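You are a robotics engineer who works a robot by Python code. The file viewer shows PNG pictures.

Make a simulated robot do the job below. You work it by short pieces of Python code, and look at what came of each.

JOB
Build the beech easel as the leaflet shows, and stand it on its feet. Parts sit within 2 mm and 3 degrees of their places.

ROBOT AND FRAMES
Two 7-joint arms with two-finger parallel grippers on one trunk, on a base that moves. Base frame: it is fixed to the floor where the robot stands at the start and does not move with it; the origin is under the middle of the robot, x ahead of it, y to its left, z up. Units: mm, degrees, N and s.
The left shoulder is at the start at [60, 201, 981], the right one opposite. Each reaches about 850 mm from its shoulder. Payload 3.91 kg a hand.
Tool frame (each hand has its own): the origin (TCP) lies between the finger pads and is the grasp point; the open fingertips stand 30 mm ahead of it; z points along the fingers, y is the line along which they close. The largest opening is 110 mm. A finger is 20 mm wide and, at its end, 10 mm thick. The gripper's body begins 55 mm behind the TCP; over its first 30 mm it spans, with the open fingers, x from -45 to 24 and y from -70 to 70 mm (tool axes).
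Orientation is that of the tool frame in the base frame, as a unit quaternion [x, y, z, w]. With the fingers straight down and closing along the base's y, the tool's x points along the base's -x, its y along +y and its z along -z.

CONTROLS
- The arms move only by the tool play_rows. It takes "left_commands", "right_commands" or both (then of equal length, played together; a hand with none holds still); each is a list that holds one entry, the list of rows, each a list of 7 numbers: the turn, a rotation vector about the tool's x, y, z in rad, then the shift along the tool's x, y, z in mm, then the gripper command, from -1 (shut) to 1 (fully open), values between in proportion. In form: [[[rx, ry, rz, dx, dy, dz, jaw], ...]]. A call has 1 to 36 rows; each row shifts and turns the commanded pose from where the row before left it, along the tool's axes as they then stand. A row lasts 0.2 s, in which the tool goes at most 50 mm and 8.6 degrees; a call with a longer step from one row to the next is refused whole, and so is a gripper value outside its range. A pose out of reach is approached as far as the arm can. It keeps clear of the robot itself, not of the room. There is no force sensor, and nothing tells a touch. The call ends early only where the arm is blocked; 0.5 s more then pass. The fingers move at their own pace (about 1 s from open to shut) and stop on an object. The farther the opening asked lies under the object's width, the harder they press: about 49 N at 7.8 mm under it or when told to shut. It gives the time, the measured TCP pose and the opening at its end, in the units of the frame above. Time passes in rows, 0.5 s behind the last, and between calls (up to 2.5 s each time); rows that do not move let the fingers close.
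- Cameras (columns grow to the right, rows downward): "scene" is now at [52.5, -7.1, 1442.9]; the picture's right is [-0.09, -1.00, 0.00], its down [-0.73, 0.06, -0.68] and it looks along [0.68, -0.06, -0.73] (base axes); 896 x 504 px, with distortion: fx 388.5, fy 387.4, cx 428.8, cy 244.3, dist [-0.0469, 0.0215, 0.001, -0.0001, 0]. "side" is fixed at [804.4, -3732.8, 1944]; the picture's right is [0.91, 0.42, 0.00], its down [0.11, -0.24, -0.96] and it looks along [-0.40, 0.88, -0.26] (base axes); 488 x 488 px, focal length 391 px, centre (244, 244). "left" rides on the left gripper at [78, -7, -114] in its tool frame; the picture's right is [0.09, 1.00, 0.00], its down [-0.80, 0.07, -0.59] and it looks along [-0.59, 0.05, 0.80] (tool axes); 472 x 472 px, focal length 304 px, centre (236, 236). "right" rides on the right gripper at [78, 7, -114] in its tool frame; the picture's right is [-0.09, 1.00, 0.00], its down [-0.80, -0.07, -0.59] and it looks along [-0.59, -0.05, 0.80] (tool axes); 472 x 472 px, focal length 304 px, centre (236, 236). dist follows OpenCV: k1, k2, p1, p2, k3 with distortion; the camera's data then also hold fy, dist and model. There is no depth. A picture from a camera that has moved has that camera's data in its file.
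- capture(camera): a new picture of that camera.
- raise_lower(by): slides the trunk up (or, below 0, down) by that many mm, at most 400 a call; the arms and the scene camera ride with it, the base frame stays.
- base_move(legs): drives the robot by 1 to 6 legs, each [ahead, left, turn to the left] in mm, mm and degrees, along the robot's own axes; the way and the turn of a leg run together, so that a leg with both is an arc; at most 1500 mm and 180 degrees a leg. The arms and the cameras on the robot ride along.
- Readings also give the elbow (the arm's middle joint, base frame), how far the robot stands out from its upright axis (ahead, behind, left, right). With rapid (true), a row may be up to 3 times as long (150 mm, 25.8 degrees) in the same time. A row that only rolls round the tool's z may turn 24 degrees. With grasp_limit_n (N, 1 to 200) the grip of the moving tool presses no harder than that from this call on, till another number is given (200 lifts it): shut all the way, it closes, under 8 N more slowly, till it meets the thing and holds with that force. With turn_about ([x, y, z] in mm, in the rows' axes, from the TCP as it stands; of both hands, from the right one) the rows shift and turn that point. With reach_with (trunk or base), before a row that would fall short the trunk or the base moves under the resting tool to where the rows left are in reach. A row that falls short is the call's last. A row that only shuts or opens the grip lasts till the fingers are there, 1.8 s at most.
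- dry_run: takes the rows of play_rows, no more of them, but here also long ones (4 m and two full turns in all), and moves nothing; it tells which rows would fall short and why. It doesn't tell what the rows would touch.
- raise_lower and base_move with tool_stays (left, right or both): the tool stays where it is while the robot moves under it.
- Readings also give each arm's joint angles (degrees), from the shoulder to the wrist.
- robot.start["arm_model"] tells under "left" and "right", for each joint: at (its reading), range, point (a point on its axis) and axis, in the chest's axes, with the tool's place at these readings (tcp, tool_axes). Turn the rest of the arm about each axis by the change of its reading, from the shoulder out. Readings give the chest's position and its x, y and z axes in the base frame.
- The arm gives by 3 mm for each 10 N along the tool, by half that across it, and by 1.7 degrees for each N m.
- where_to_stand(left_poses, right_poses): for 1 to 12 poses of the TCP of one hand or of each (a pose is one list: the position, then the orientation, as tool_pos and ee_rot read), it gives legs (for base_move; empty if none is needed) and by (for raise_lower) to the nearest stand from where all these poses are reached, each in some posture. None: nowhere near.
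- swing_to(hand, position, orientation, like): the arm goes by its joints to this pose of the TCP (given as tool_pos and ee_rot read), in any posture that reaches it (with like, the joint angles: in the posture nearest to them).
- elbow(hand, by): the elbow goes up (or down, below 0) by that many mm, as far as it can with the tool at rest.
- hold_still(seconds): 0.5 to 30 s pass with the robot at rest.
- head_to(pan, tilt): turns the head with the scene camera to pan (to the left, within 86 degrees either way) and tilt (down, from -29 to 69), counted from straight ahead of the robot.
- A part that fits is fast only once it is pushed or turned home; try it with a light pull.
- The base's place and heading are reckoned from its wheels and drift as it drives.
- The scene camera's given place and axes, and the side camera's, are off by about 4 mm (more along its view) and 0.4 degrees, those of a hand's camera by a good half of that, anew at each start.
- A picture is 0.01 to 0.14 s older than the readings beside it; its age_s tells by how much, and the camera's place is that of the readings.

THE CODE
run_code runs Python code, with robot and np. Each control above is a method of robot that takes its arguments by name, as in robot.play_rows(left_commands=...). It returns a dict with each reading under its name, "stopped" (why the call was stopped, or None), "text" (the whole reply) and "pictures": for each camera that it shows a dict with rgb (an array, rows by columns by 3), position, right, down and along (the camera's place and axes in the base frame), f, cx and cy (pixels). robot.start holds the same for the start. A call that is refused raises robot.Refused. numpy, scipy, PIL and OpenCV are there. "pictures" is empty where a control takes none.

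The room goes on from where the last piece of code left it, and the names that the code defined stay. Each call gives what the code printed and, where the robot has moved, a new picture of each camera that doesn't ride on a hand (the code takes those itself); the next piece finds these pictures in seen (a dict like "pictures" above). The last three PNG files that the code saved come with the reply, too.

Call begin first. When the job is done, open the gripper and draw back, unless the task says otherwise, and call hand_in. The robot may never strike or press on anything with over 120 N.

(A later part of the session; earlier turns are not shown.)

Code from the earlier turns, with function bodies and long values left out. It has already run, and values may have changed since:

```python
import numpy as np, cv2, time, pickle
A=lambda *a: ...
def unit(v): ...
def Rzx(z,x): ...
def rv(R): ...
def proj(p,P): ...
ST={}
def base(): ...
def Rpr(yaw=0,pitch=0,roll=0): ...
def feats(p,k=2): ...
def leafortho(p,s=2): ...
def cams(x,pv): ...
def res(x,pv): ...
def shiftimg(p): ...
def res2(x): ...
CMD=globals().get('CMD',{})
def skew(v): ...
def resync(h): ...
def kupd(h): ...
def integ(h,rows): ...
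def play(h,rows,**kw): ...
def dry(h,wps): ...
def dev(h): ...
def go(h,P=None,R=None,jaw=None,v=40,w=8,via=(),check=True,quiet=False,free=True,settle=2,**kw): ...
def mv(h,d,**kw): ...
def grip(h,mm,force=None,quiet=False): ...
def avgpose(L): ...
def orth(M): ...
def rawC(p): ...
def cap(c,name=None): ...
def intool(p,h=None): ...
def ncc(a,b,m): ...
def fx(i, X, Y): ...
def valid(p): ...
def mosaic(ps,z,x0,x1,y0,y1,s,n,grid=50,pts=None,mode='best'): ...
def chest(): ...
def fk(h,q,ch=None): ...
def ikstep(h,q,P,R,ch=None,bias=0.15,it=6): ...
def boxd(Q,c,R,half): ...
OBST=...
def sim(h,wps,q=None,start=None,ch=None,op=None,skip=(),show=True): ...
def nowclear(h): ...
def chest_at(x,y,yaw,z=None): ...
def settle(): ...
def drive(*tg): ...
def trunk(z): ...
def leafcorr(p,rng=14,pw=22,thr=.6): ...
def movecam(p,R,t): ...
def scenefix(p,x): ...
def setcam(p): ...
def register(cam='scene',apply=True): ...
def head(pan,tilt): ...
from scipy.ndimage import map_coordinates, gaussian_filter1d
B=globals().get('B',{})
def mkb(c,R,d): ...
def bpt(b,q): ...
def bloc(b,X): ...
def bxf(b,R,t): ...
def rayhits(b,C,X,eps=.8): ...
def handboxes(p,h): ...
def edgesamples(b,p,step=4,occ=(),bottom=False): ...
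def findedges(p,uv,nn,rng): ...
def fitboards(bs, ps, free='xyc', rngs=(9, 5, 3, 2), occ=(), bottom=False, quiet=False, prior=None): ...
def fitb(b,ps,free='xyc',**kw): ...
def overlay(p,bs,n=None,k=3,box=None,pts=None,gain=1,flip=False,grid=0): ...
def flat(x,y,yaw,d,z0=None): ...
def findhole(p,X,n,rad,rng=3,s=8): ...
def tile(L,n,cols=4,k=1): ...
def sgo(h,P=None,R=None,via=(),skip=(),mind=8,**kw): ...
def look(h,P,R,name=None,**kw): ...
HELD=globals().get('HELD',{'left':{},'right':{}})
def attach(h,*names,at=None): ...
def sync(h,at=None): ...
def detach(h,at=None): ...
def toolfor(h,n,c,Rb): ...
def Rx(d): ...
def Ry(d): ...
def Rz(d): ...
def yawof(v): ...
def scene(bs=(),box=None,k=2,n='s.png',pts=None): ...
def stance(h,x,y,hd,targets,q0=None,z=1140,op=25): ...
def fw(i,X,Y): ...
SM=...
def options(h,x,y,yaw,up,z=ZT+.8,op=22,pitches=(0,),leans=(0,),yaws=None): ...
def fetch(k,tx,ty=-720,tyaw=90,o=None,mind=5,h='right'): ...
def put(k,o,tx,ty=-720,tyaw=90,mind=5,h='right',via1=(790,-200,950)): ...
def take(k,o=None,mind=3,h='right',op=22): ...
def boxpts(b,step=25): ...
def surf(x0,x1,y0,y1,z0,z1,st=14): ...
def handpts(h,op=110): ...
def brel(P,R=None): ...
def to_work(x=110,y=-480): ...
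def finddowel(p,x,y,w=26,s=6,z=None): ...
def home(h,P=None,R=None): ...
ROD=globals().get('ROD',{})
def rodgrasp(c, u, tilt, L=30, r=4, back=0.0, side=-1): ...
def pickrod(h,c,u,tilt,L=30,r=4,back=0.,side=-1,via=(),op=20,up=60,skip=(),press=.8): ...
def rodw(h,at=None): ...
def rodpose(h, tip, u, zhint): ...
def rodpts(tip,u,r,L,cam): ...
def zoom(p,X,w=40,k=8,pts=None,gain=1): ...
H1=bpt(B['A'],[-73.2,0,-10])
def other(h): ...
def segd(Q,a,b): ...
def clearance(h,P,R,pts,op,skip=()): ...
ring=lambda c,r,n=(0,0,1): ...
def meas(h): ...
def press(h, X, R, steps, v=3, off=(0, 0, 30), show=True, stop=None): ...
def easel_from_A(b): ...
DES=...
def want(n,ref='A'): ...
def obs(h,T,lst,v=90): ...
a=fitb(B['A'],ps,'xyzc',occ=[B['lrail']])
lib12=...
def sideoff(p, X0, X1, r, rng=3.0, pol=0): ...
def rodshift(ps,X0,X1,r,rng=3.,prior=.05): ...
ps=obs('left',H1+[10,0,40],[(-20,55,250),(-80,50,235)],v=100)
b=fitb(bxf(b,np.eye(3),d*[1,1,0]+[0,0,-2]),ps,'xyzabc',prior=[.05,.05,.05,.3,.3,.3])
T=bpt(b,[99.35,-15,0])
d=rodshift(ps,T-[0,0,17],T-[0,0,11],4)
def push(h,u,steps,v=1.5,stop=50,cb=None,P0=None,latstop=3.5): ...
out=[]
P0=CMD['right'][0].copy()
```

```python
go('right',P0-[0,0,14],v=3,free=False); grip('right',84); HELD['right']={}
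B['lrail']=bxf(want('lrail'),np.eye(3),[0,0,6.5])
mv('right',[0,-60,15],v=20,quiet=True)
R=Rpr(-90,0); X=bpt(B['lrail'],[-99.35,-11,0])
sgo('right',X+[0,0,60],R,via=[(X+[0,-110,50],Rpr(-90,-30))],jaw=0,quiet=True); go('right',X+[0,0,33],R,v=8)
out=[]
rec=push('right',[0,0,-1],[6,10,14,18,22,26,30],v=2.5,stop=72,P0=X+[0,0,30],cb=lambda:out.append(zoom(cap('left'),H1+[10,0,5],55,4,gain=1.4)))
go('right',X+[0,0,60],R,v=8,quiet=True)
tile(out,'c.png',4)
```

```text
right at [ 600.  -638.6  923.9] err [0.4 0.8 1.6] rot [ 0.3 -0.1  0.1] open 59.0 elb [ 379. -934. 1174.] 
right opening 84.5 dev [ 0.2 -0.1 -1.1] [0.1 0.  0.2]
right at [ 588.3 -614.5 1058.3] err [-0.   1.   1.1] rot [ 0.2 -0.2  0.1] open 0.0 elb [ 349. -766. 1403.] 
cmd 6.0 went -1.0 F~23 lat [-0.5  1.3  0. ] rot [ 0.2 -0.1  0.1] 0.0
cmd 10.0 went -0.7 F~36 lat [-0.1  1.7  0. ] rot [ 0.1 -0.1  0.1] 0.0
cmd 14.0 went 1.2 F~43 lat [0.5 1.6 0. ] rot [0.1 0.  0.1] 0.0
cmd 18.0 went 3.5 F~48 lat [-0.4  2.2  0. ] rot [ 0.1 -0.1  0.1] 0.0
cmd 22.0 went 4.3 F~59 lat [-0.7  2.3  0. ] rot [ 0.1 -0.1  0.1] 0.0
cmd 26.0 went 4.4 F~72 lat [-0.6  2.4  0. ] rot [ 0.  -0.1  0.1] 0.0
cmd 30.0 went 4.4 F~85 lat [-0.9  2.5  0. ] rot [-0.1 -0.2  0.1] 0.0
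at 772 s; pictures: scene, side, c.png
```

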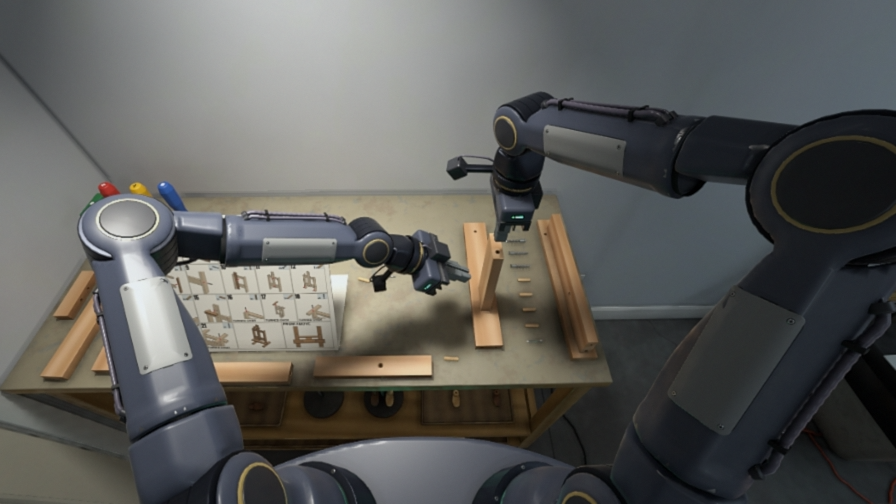

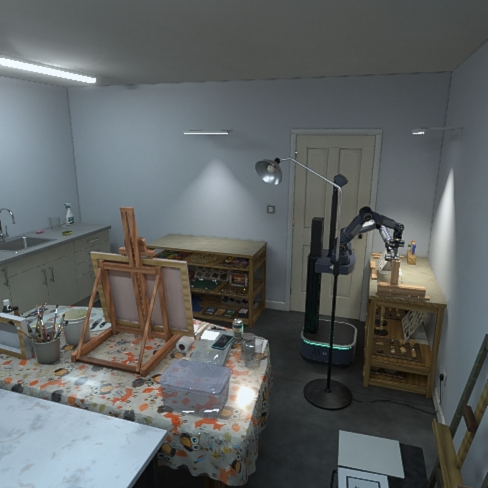

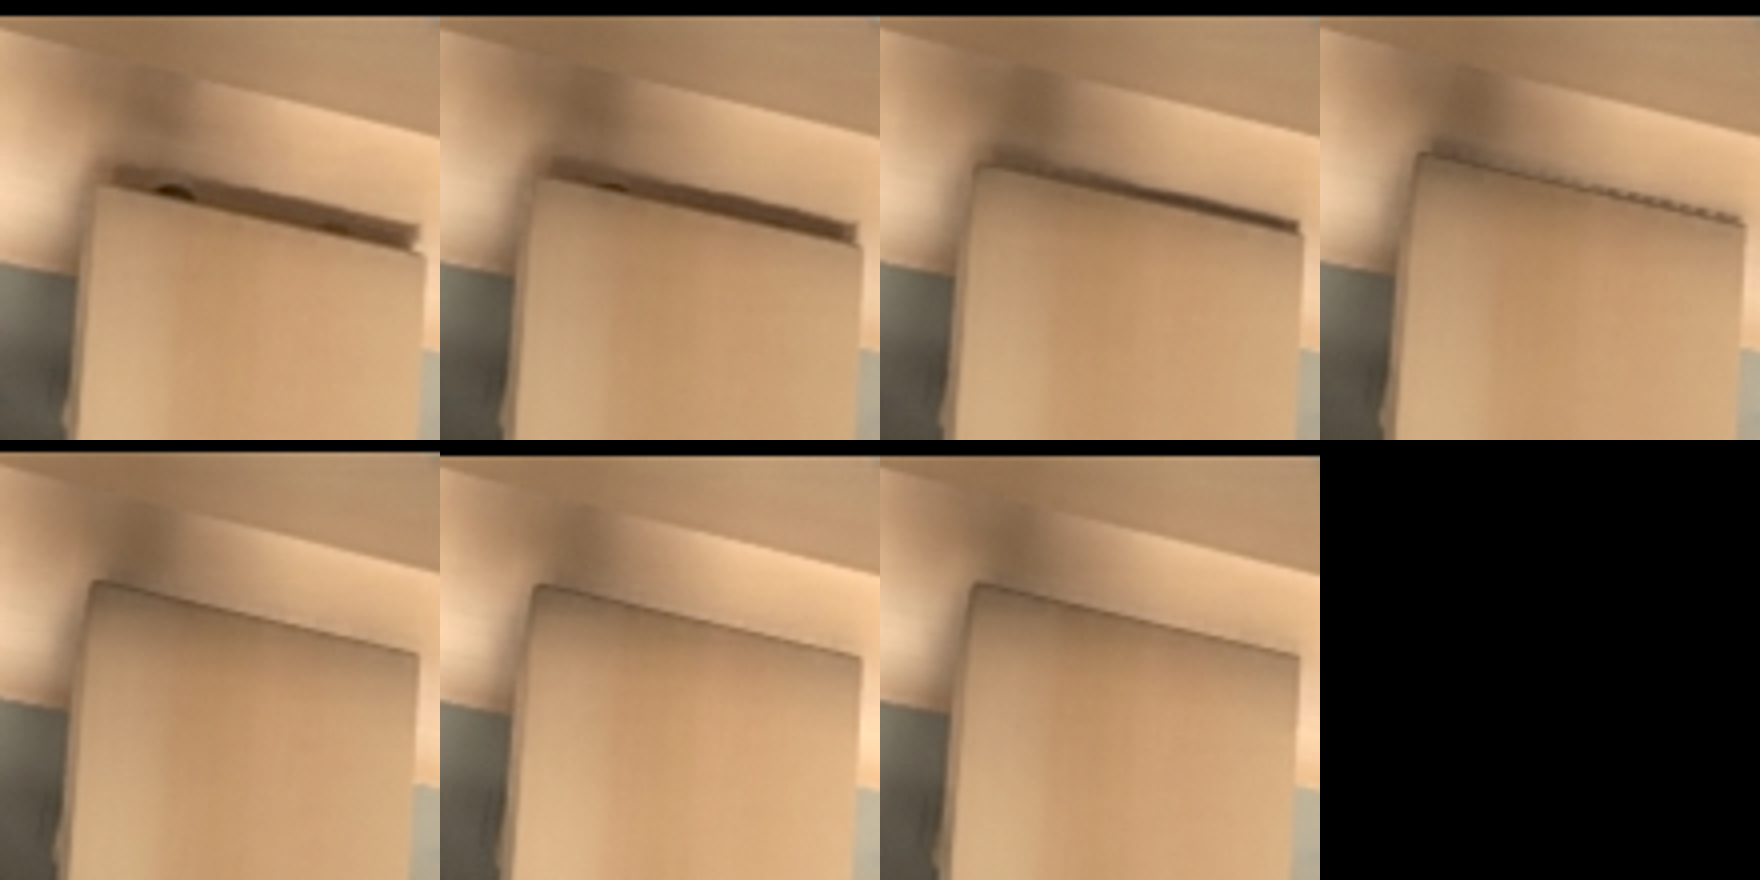

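```python
pl=cap('left'); sgo('left',[440,-330,1100],Rpr(-30,30),quiet=True,via=[(CMD['left'][0]+[0,70,50],None)])
B['lrail']=want('lrail')
ps=[look('right',[590,-640,1090],Rpr(-60,0),jaw=110),look('right',[580,-615,1085],Rpr(0,0)),look('right',[500,-640,960],Rpr(10,5),via=[([480,-640,1085],Rpr(0,0))]),look('right',[470,-700,960],Rpr(35,40))]
ps+=[look('right',[760,-680,940],Rpr(30,10),via=[([480,-740,1000],Rpr(30,20)),([700,-760,1000],Rpr(30,10))])]
a=fitb(B['A'],ps,'xyzcLW',occ=[B['lrail']]); b=fitb(B['lrail'],ps,'xyzabcWT',occ=[a])
tile([overlay(q,[a,b],k=2,flip=True) for q in ps],'c.png',2)
print('top z',bpt(b,[-99.35,0,0]),bloc(a,b['c']),rv(a['R'].T@b['R']@(DES['A']['R'].T@DES['lrail']['R']).T))
```

```text
fit xyzcLW [ 2.1  -0.82  1.05  0.14 -0.96 -0.25] n 336 inl 0.96 c [ 659.7 -616.3  810.1] d [339.   55.7  20. ] ax [1.    0.002 0.   ]
fit xyzabcWT [ 0.42 -0.63  0.18 -0.05  0.13  0.55 -1.1   1.44] n 395 inl 0.94 c [ 599.7 -616.1  918.5] d [198.7  58.9  19.4] ax [-0.002 -0.001 -1.   ]
top z [ 599.918 -616.019 1017.879] [ -59.986   -0.33  -108.474] [-0.054 -0.13  -0.407]
at 787 s; pictures: scene, side, c.png
```

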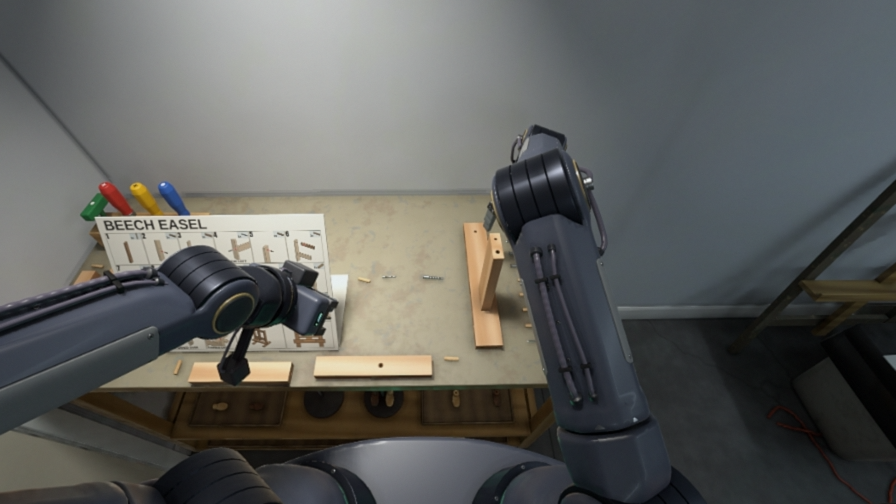

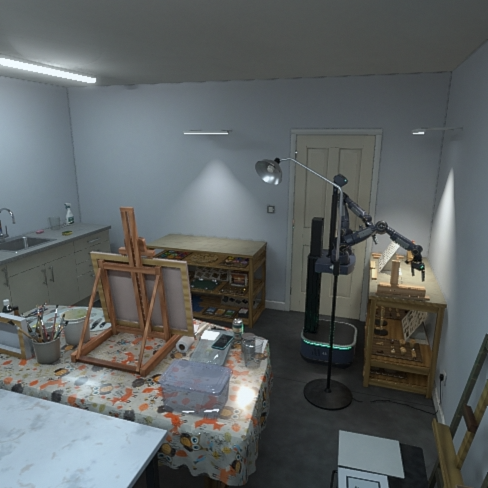

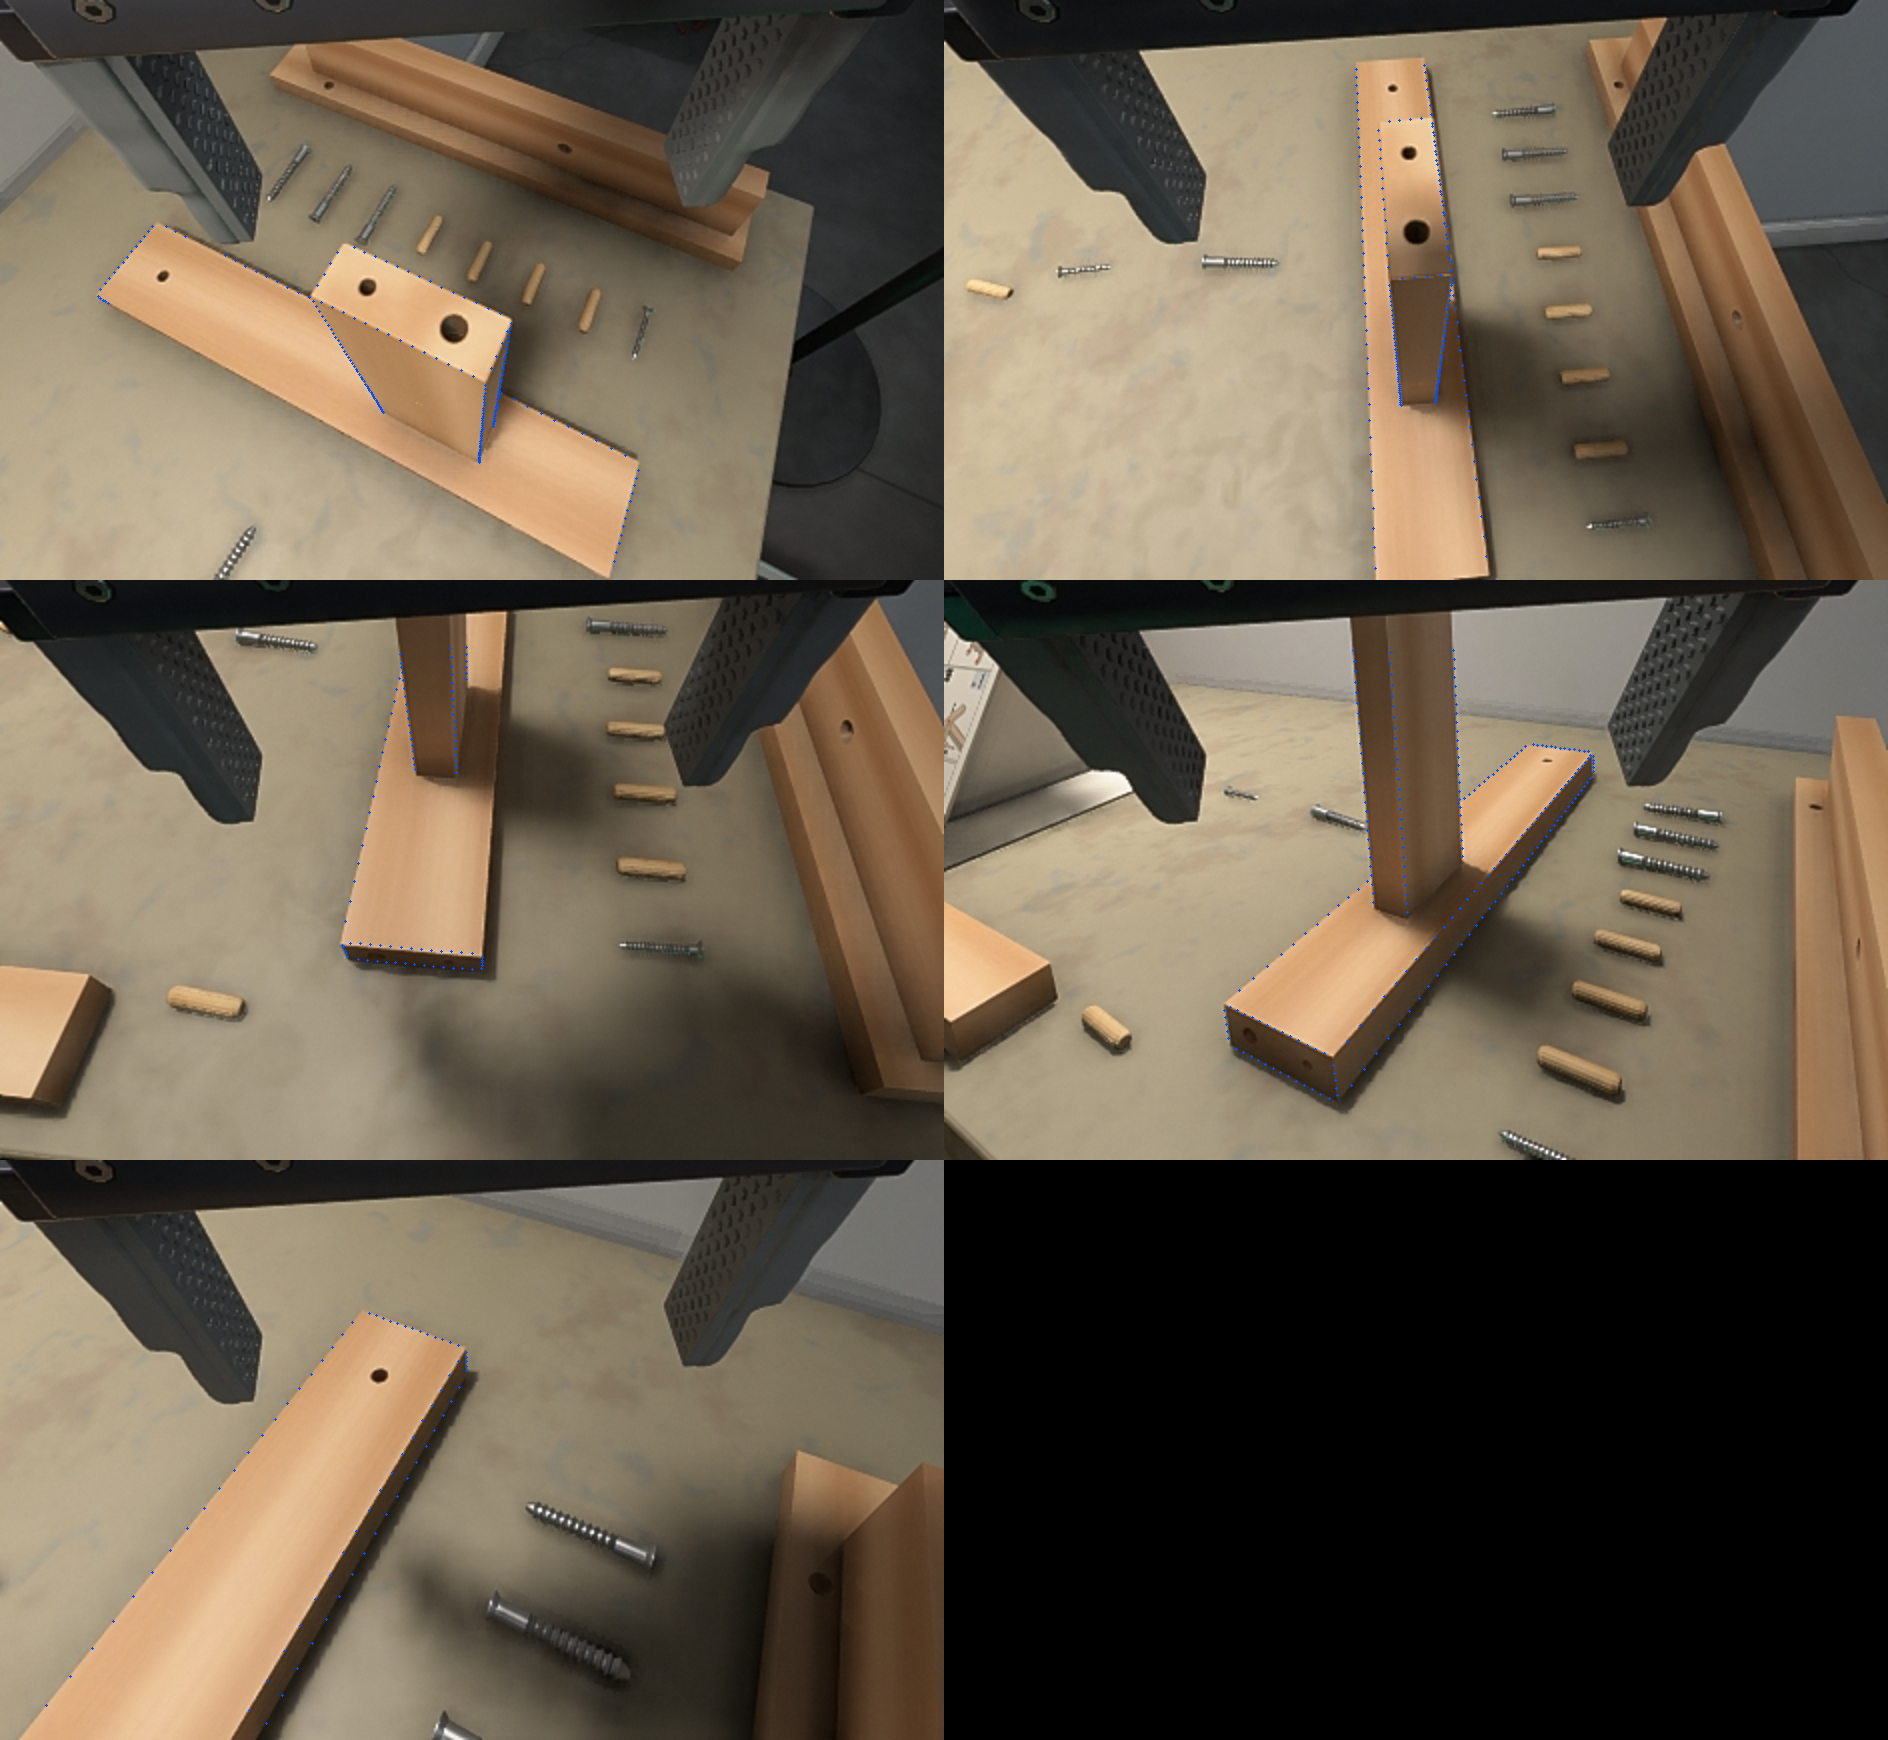

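```python
ZT=799.8; OBST['table']=(A(686,-245,ZT-400),np.eye(3),A(269,610,400))
X,rr,sc,im=findhole(ps[4],bpt(a,[139,0,-10]),[0,0,1],4,3); print('top hole',bloc(a,X))
X,rr,sc,im=findhole(ps[0],bpt(a,[139,0,-10]),[0,0,1],4,3); print('top hole',bloc(a,X))
for q in ps[:2]:
    for ly,r in((-15,3.7),(15,2.4)): print('rail top',bloc(b,findhole(q,bpt(b,[-99.35,ly,0]),[0,0,1],r,3)[0]).round(1))
for ly,r in((-15,3.7),(15,2.4)): print('A bottom',bloc(a,findhole(ps[3],bpt(a,[-169.5,ly,0]),[-1,0,0],r,4)[0]).round(1))
DES={'A':mkb([-10,0,169.7],Rzx([-1,0,0],[0,0,1]),(339.4,56,20)),'lrail':mkb([99.35,0,109.7],Rzx([0,1,0],[-1,0,0]),(198.7,59.5,19))}
B['A']=mkb([*a['c'][:2],ZT+10],a['R'],DES['A']['d']); B['lrail']=want('lrail')
b=B['lrail']; Rg=Rzx([0,1,0],[0,0,1]); Rg=Rz(yawof(B['A']['R'][:,0]))@Rg; Pg=bpt(b,[-42,0,0])-Rg@A(0,0,17)
print(Pg); sim('right',[([650,-760,1050],Rpr(-30,0)),(Pg+[0,-80,60],Rx(-40)@Rg),(Pg+[0,-50,0],Rg),(Pg,Rg)],op=85)
```

```text
top hole [140.25   -0.122 -10.   ]
top hole [139.125  -0.125 -10.   ]
rail top [-99.4 -14.9   0. ]
rail top [-99.3  14.9   0.2]
rail top [-99.4 -14.6   0.1]
rail top [-99.4  15.1   0.3]
A bottom [-169.5  -14.8   -0.5]
A bottom [-169.5   14.9   -0.6]
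[ 599.718 -633.444  961.15 ]
right ikerr 107.3 q [   3.   71.  -35.   81.  -98. -109.  172.] elb [ 483. -738. 1232.] {'lrail': (13, 'hand'), 'B': (42, 'fore')}
at 787 s; pictures: none, as the robot has not moved
```

```python
print(ST['right_joint angles'],ST['left_joint angles'])
sgo('right',[560,-760,1130],Rpr(0,10),quiet=True); home('right'); home('left')
sim('right',[([590,-740,1080],Rpr(-90,0)),(Pg+[0,-80,60],Rx(-40)@Rg),(Pg+[0,-50,0],Rg),(Pg,Rg)],op=85)
```

```text
[-22.0, 70.5, -53.5, 59.7, -138.4, -57.9, 127.1] [-33.9, -10.6, -16.0, 139.1, -29.7, 30.3, 7.2]
right home None [-6.7, -5.5, 2.5, 117.3, -23.7, 62.8, 17.2]
left home None [-18.5, -3.7, -2.0, 118.0, -24.6, 63.4, 25.5]
right ikerr 0.0 q [31. 64. 11. 81. 50. 82. 36.] elb [ 421. -881. 1213.] {'lrail': (13, 'hand'), 'B': (42, 'fore')}
at 797 s; pictures: scene, side
```

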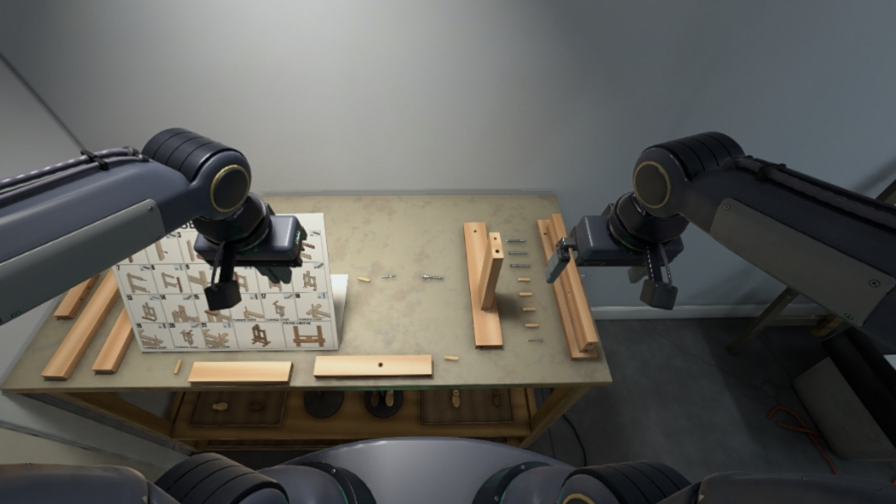

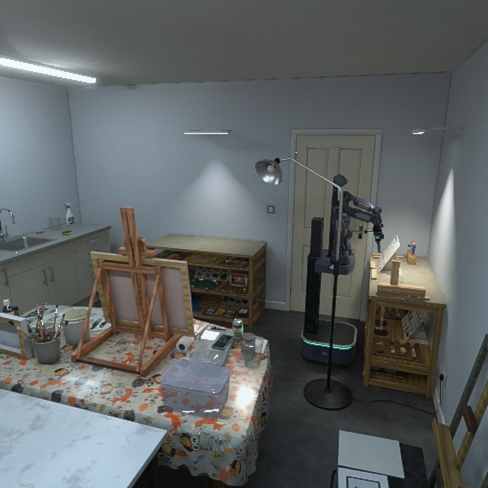

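```python
Rg=Rz(yawof(B['A']['R'][:,0]))@Rx(-30)@Rzx([0,1,0],[0,0,1]); G=bpt(B['lrail'],[45,0,0]); Pg=G-Rg@A(0,0,16)
sgo('right',Pg-Rg[:,2]*50,Rg,via=[([590,-740,1080],Rpr(-90,0))],jaw=85,quiet=True); sgo('right',Pg,Rg,v=12,mind=5)
grip('right',0); attach('right','A','lrail'); mv('right',[0,0,60],v=10)
pr=cap('right')
Rf=Rx(-90-5.0)@B['A']['R']; P,R=toolfor('right','A',[665,-615,ZT+28.8],Rf)
sgo('right',P+[0,0,50],R,via=[(CMD['right'][0]+[0,20,20],Rx(-45)@Rg)],v=20,w=5); sync('right')
print([boxpts(B[n])[:,2].min()-50-ZT for n in('A','lrail')])
ps=[cap('right'),cap('scene')]; tile([overlay(ps[0],[B['A'],B['lrail']],k=2),overlay(ps[1],[B['A'],B['lrail']],k=3,box=(350,180,650,380))],'c.png')
```

```text
right at [ 600.1 -633.1  882.2] err [ 0.4 -2.8  0. ] rot [-0.   0.2 -0.1] open 85.1 elb [ 411. -889. 1225.] 
right opening 59.3 dev [ 0.4 -2.1  0.5] [ 0.1  0.1 -0.1]
right at [ 600.2 -631.3  942.1] err [ 0.4  0.1 -0. ] rot [-0.3 -0.3 -0.3] open 59.3 elb [ 395. -883. 1272.] 
right at [ 604.7 -541.5  888.8] err [-0.5  0.1  1.5] rot [ 0.1  0.  -0.2] open 59.3 elb [ 397. -486. 1281.] 
[np.float64(0.014917988438241991), np.float64(1.7367525291060701)]
at 811 s; pictures: scene, side, c.png
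```

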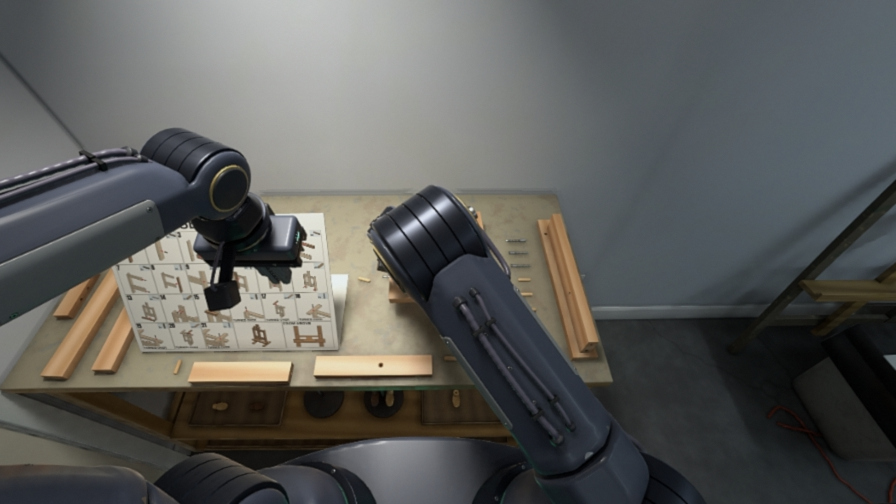

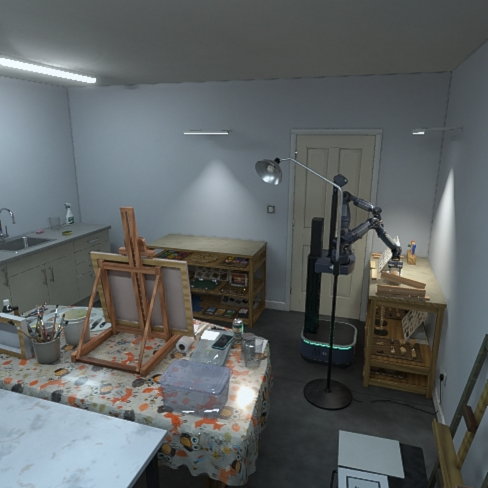

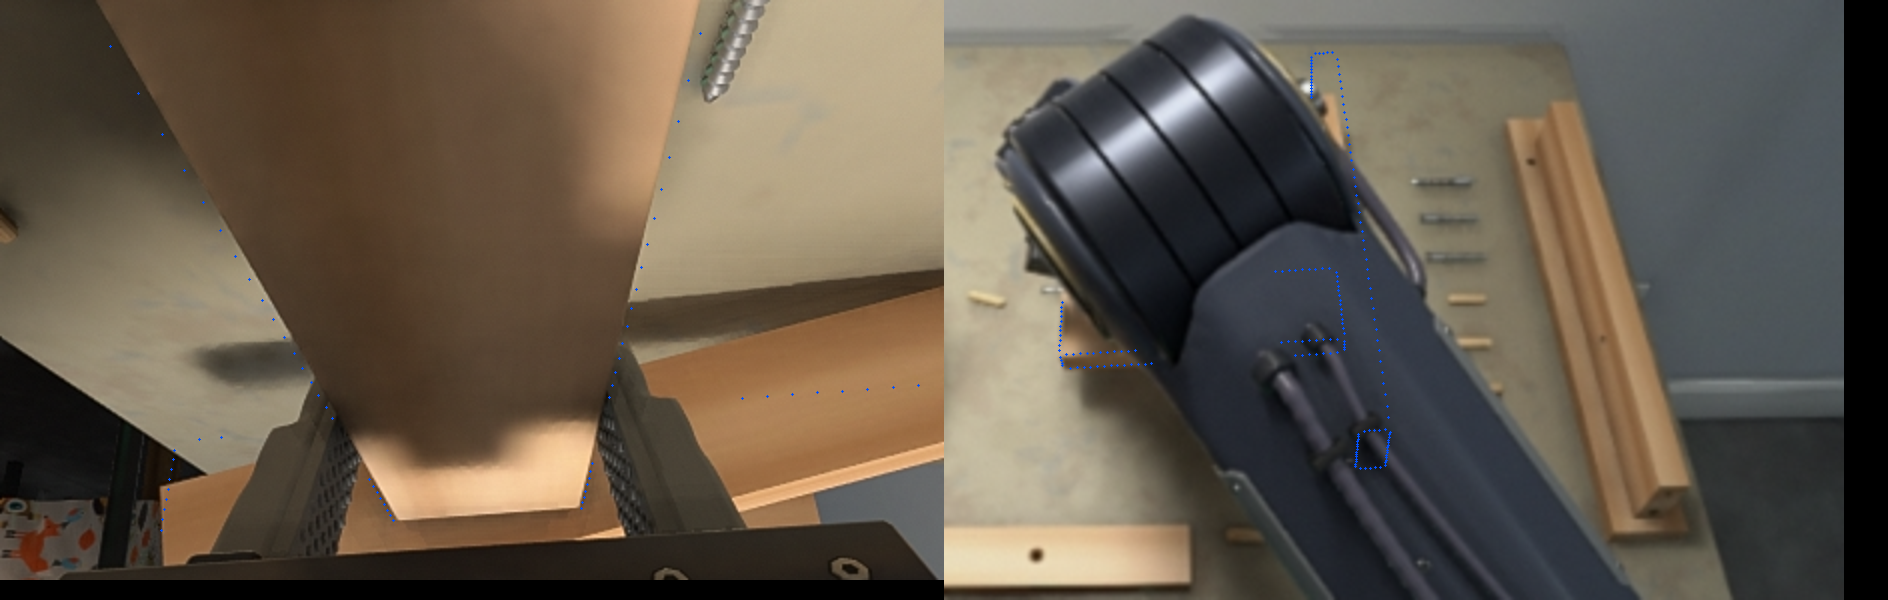

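```python
go('right',P+[0,0,6],R,v=5,free=False); go('right',P+[0,0,-1],R,v=1.5,free=False)
pr=cap('right'); sync('right'); im=overlay(pr,[B['A'],B['lrail']],k=2)
grip('right',84); detach('right'); mv('right',[0,30,80],v=20,quiet=True)
ps=[look('right',[600,-640,950],Rpr(0,0),jaw=110),look('right',[760,-660,940],Rpr(20,10)),look('right',[600,-600,930],Rpr(80,25)),look('right',[500,-560,940],Rpr(0,25))]
a=fitb(B['A'],ps,'xyzabc',occ=[B['lrail']]); b=fitb(B['lrail'],ps,'xyzabc',occ=[a])
def rel(n,b,a,ref='A'):
    r=DES[ref]; R=r['R']@a['R'].T; e=bxf(b,R,r['c']-R@a['c']); print(n,'off (easel XYZ)',(e['c']-DES[n]['c']).round(1),'turn',rv(e['R']@DES[n]['R'].T).round(2)); return e
rel('lrail',b,a)
tile([overlay(q,[a,b],k=2,flip=True) for q in ps],'c.png',2)
```

```text
right at [ 604.6 -541.6  844.1] err [-0.5  0.   0.8] rot [0.1 0.2 0.1] open 59.3 elb [ 408. -479. 1250.] 
right at [ 603.7 -541.3  838.7] err [-1.4  0.4  2.4] rot [-0.1  0.1  0.3] open 59.3 elb [ 407. -472. 1249.] 
right opening 83.5 dev [-0.4 -0.9  1. ] [-0.2  0.2  0.2]
fit xyzabc [ 1.21  0.5   0.5  -0.11 -0.07  0.14] n 250 inl 0.92 c [ 666.2 -614.5  828.1] d [339.4  56.   20. ] ax [ 1.     0.002 -0.001]
fit xyzabc [-0.74 -0.8   1.12 -0.17  0.34  0.2 ] n 261 inl 0.95 c [ 604.3 -506.9  819.3] d [198.7  59.5  19. ] ax [ 0.004 -0.996  0.09 ]
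lrail off (easel XYZ) [-1.2  0.8 -1.7] turn [ 0.4   0.1  -0.06]
at 829 s; pictures: scene, side, c.png
```

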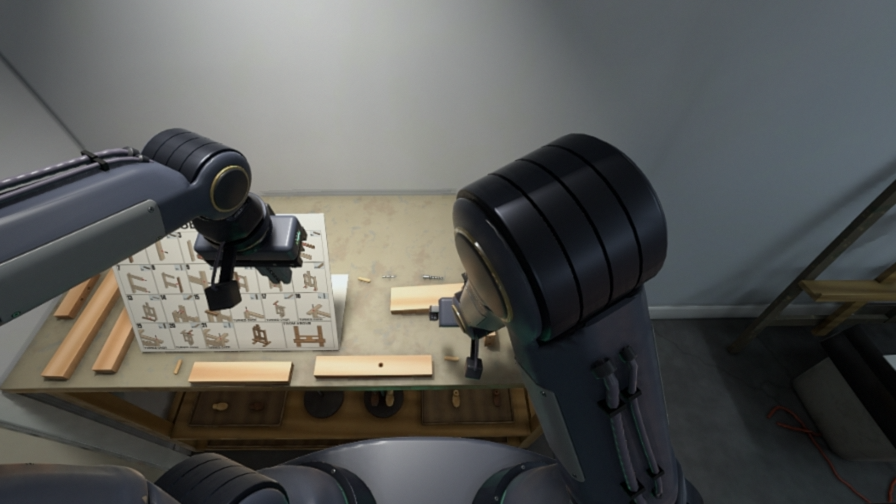

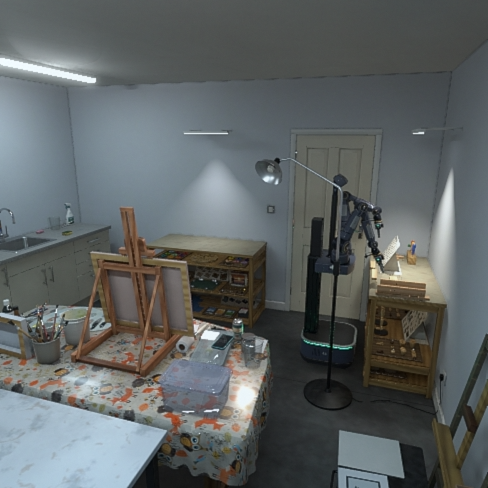

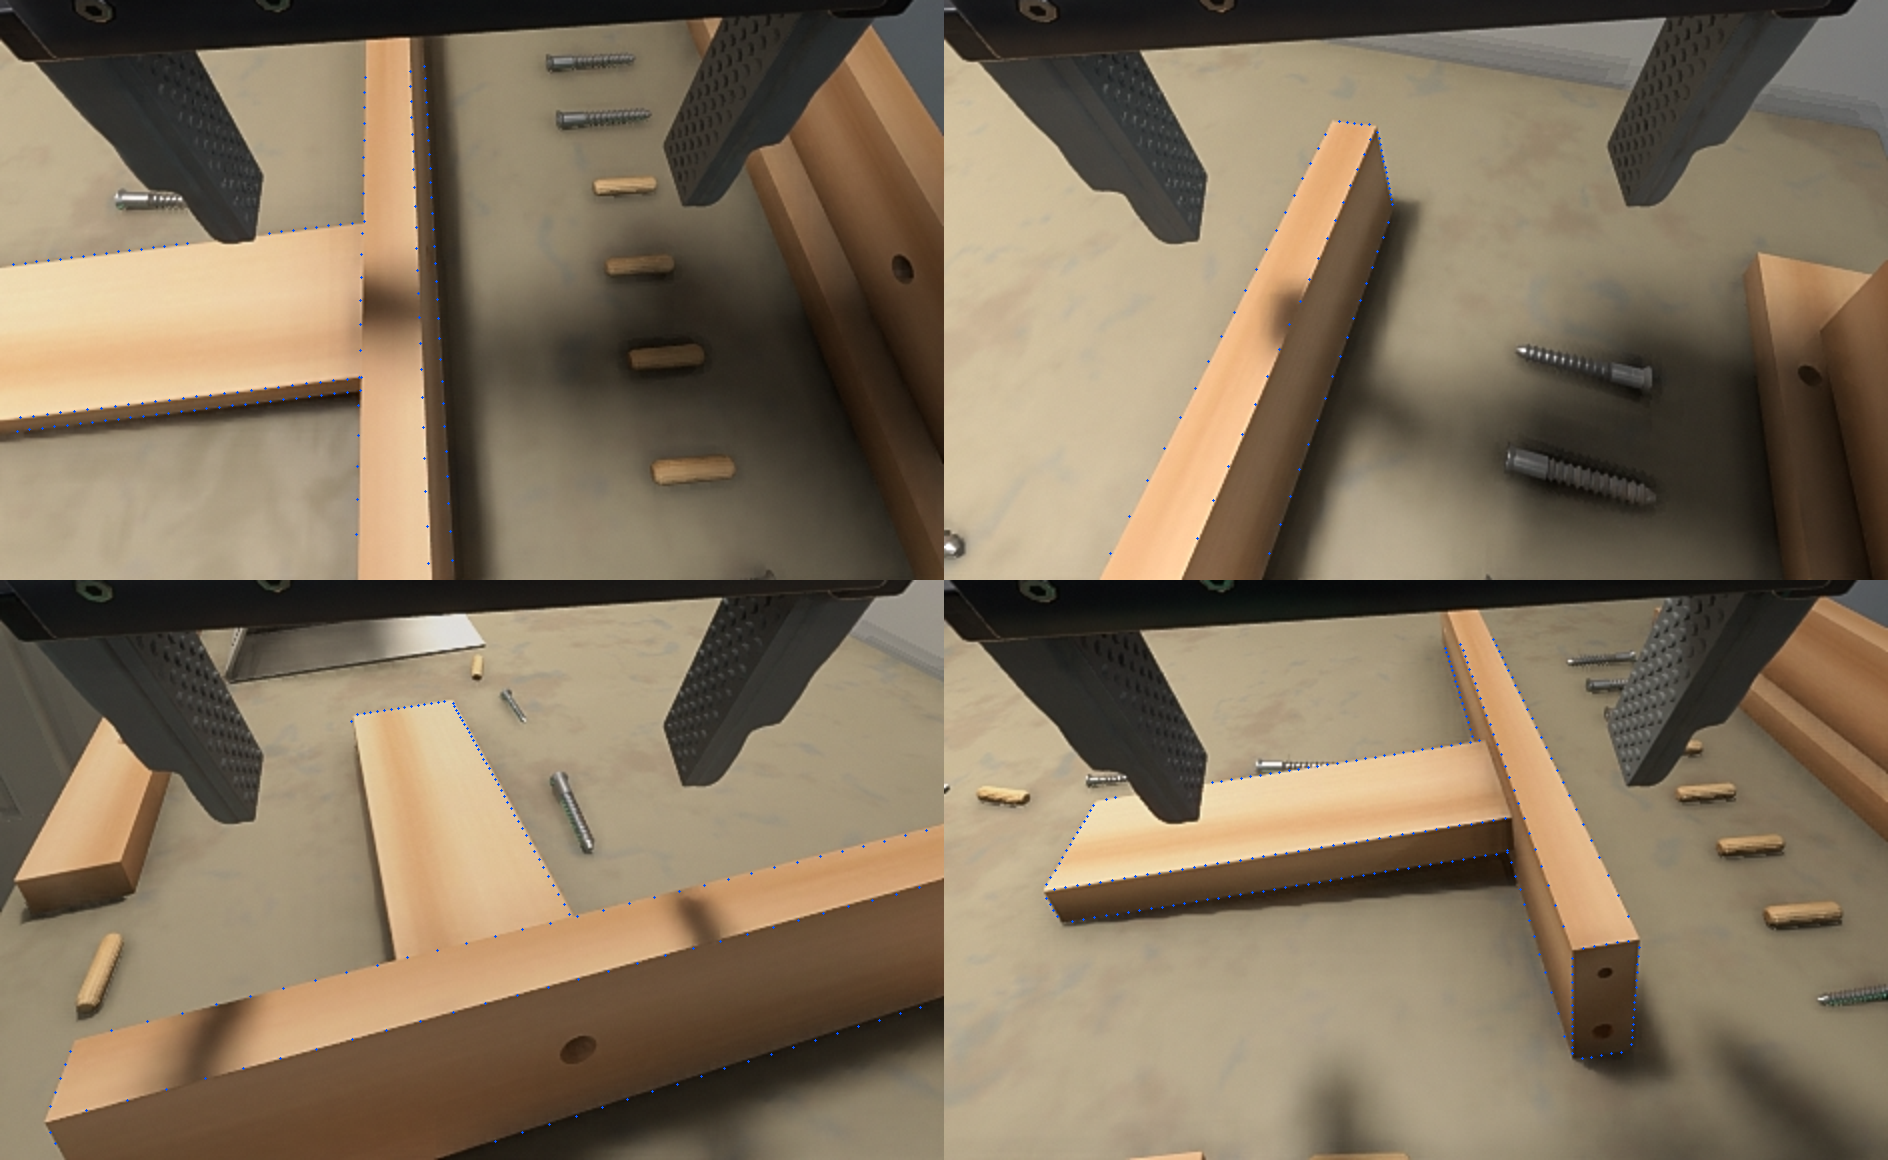

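```python
B['A']=a; B['lrail']=b
p=look('right',[690,-470,910],Rpr(0,0),via=[([600,-520,960],Rpr(0,10))],jaw=110); p2=look('right',[700,-430,930],Rpr(70,15))
tile([mosaic([q],ZT+3.5,640,700,-545,-320,7,None,10) for q in(p,p2)],'c.png',1)
```

```text
at 834 s; pictures: scene, side, c.png
```

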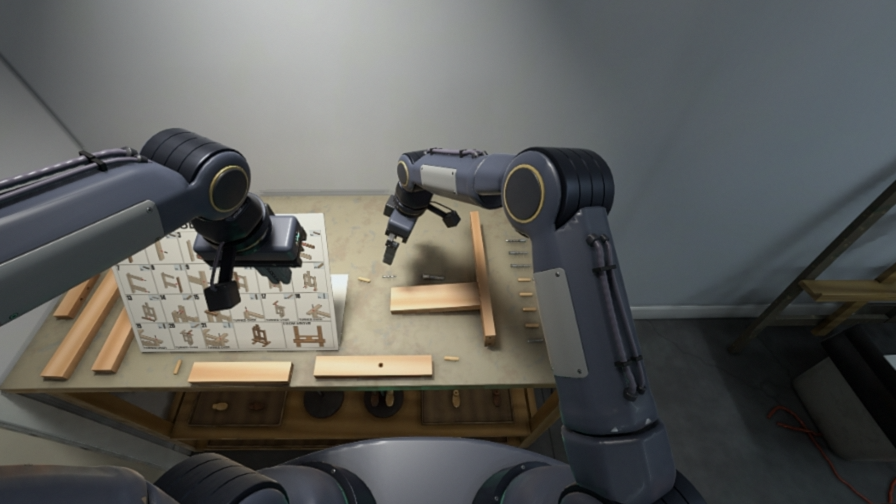

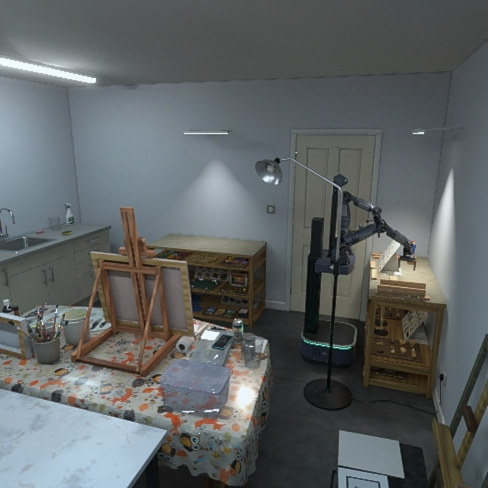

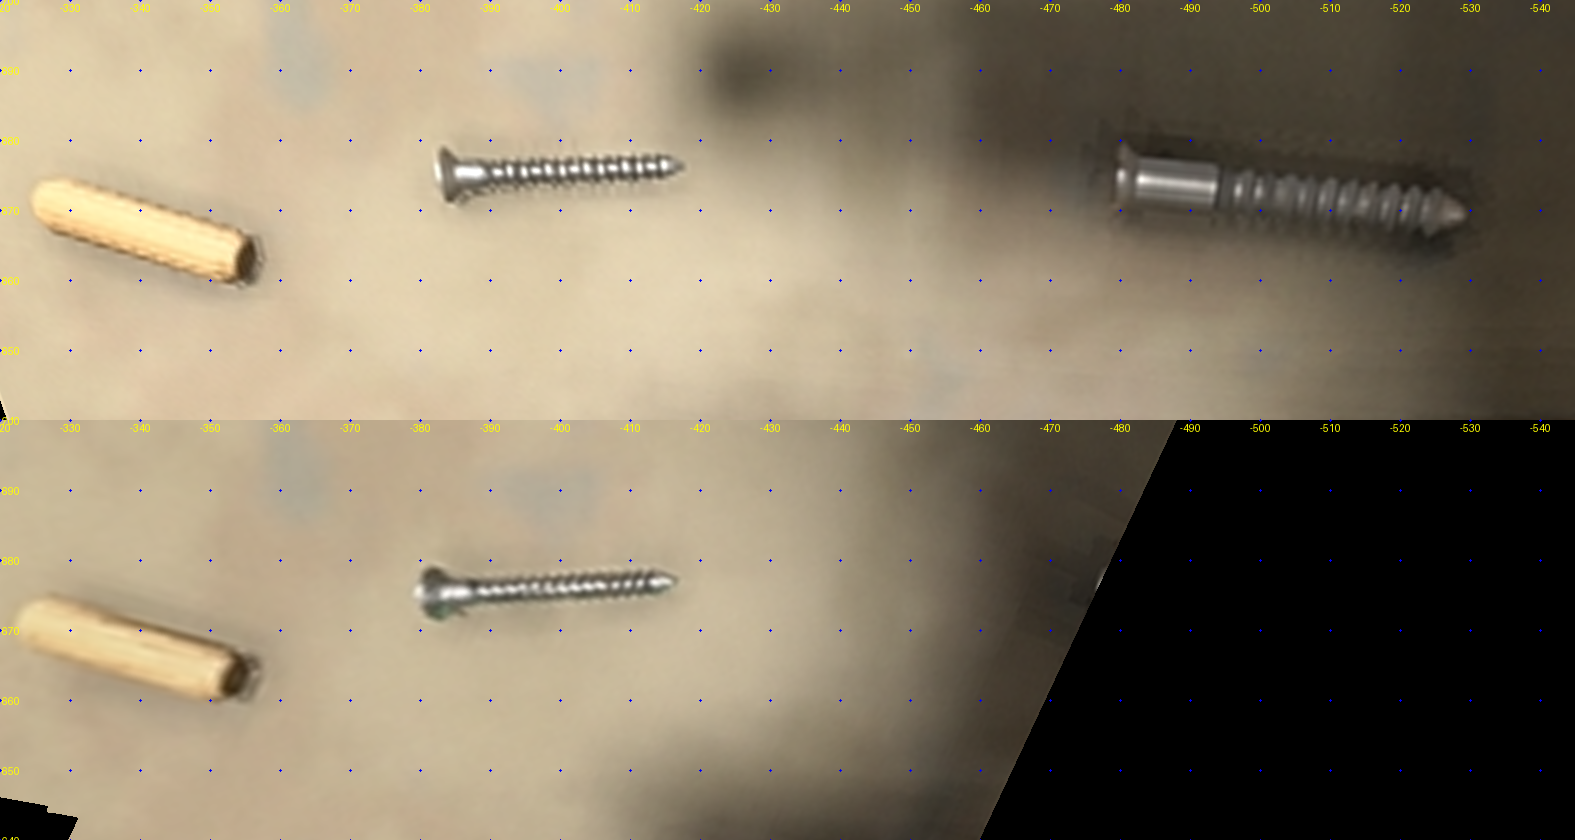

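```python
def screwgrasp(head,tip,kind,back,tilt=0):
    L,rh,r={'C':(50,5,3.5),'W':(35,4,2)}[kind]; head=A(*head,ZT); tip=A(*tip,ZT); u=unit(tip-head); c=(head+tip)/2
    P,R,rod=rodgrasp(c,u,tilt,L,r,back,-1); sl=(rh-r)/(L-5); u3=unit(u-[0,0,sl]); t3=c+u*L/2+[0,0,rh-sl*L]
    rod['tip']=R.T@(t3-P); rod['u']=R.T@u3; return P,R,rod
def pickat(h,P,R,rod,via=(),op=20,up=60,skip=(),press=.8,minw=2):
    sgo(h,P+[0,0,up],R,via=via,jaw=op,quiet=True); sgo(h,P+[0,0,6],R,quiet=True,v=25,skip=['table',*skip],mind=2)
    assert np.abs(dev(h)[0]).max()<3.3,dev(h)
    go(h,P-[0,0,press],R,v=3,free=False,quiet=True); d=dev(h)[0]; w=grip(h,0,quiet=True)
    go(h,P+[0,0,up],R,v=20,quiet=True); print('pick dev',d,'width',w,ST[h+'_opening']); ROD[h]=rod
    assert ST[h+'_opening']>minw
P,R,rod=screwgrasp((675,-382.5),(676.5,-417.5),'W',6)
pickat('right',P,R,rod,via=[([690,-470,950],Rpr(0,0))],up=90,minw=1.5)
R=Rpr(-90,0); sgo('right',[462,-720,900],R,via=[([560,-600,930],R)],quiet=True); go('right',[462,-720,837],quiet=True,v=20); go('right',[462,-720,ZT+30.2],v=3,free=False,quiet=True)
grip('right',16,quiet=True); mv('right',[0,0,90],quiet=True); SM['W1']=(462,-721,90)
P,R,rod=screwgrasp((674.5,-479.5),(669.5,-529.5),'C',3)
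pickat('right',P,R,rod,via=[([600,-560,940],R)],up=90)
pr=cap('right'); tip,u=rodw('right',pr['right_pose']); im=zoom(pr,tip-u*25,60,6,rodpts(tip,u,3.5,50,pr),1.5)
sgo('right',[450,-760,1020],Rpr(0,0),quiet=True)
a=B['A']; G=bpt(a,[-10,0,0]); Rg=Rzx(a['R'][:,1]*np.sign(-a['R'][2,1]),-a['R'][:,0]); Pg=G-Rg@A(0,0,26)
sgo('left',Pg-Rg[:,2]*60,Rg,via=[([560,-500,1050],Rpr(0,5))],jaw=44,quiet=True); sgo('left',Pg,Rg,v=12,mind=3)
grip('left',0); attach('left','A','lrail'); mv('left',[0,0,25],v=6)
P,R=toolfor('left','A',[531,-499,a['c'][2]],Rz(-90-yawof(a['R'][:,0]))@a['R']); sim('left',[(P+[0,0,25],R)])
pl=cap('left'); sync('left'); tile([im,overlay(pl,[B['A'],B['lrail']],k=2)],'c.png')
```

```text
pick dev [-0.2 -0.3  1.3] width 2.5 2.5
pick dev [-0.9 -0.2  0.9] width 5.8 5.7
left at [ 656.  -609.8  854.6] err [-0.2  2.4  0.6] rot [ 0.3 -0.2  0.2] open 44.2 elb [ 470. -408. 1229.] 
left opening 19.8 dev [-0.3  1.3  0.2] [-0.1  0.3  0.1]
left at [ 657.3 -610.3  877.5] err [ 0.9  0.8 -1.6] rot [0.2 0.4 0.3] open 19.8 elb [ 468. -397. 1242.] 
left ikerr 0.0 q [-17.  61.  10.  96. -37.  44. -33.] elb [ 455. -307. 1317.] {'leaflet': (30, 'held'), 'table': (24, 'held'), 'f1': (8, 'held')}
at 874 s; pictures: scene, side, c.png
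```

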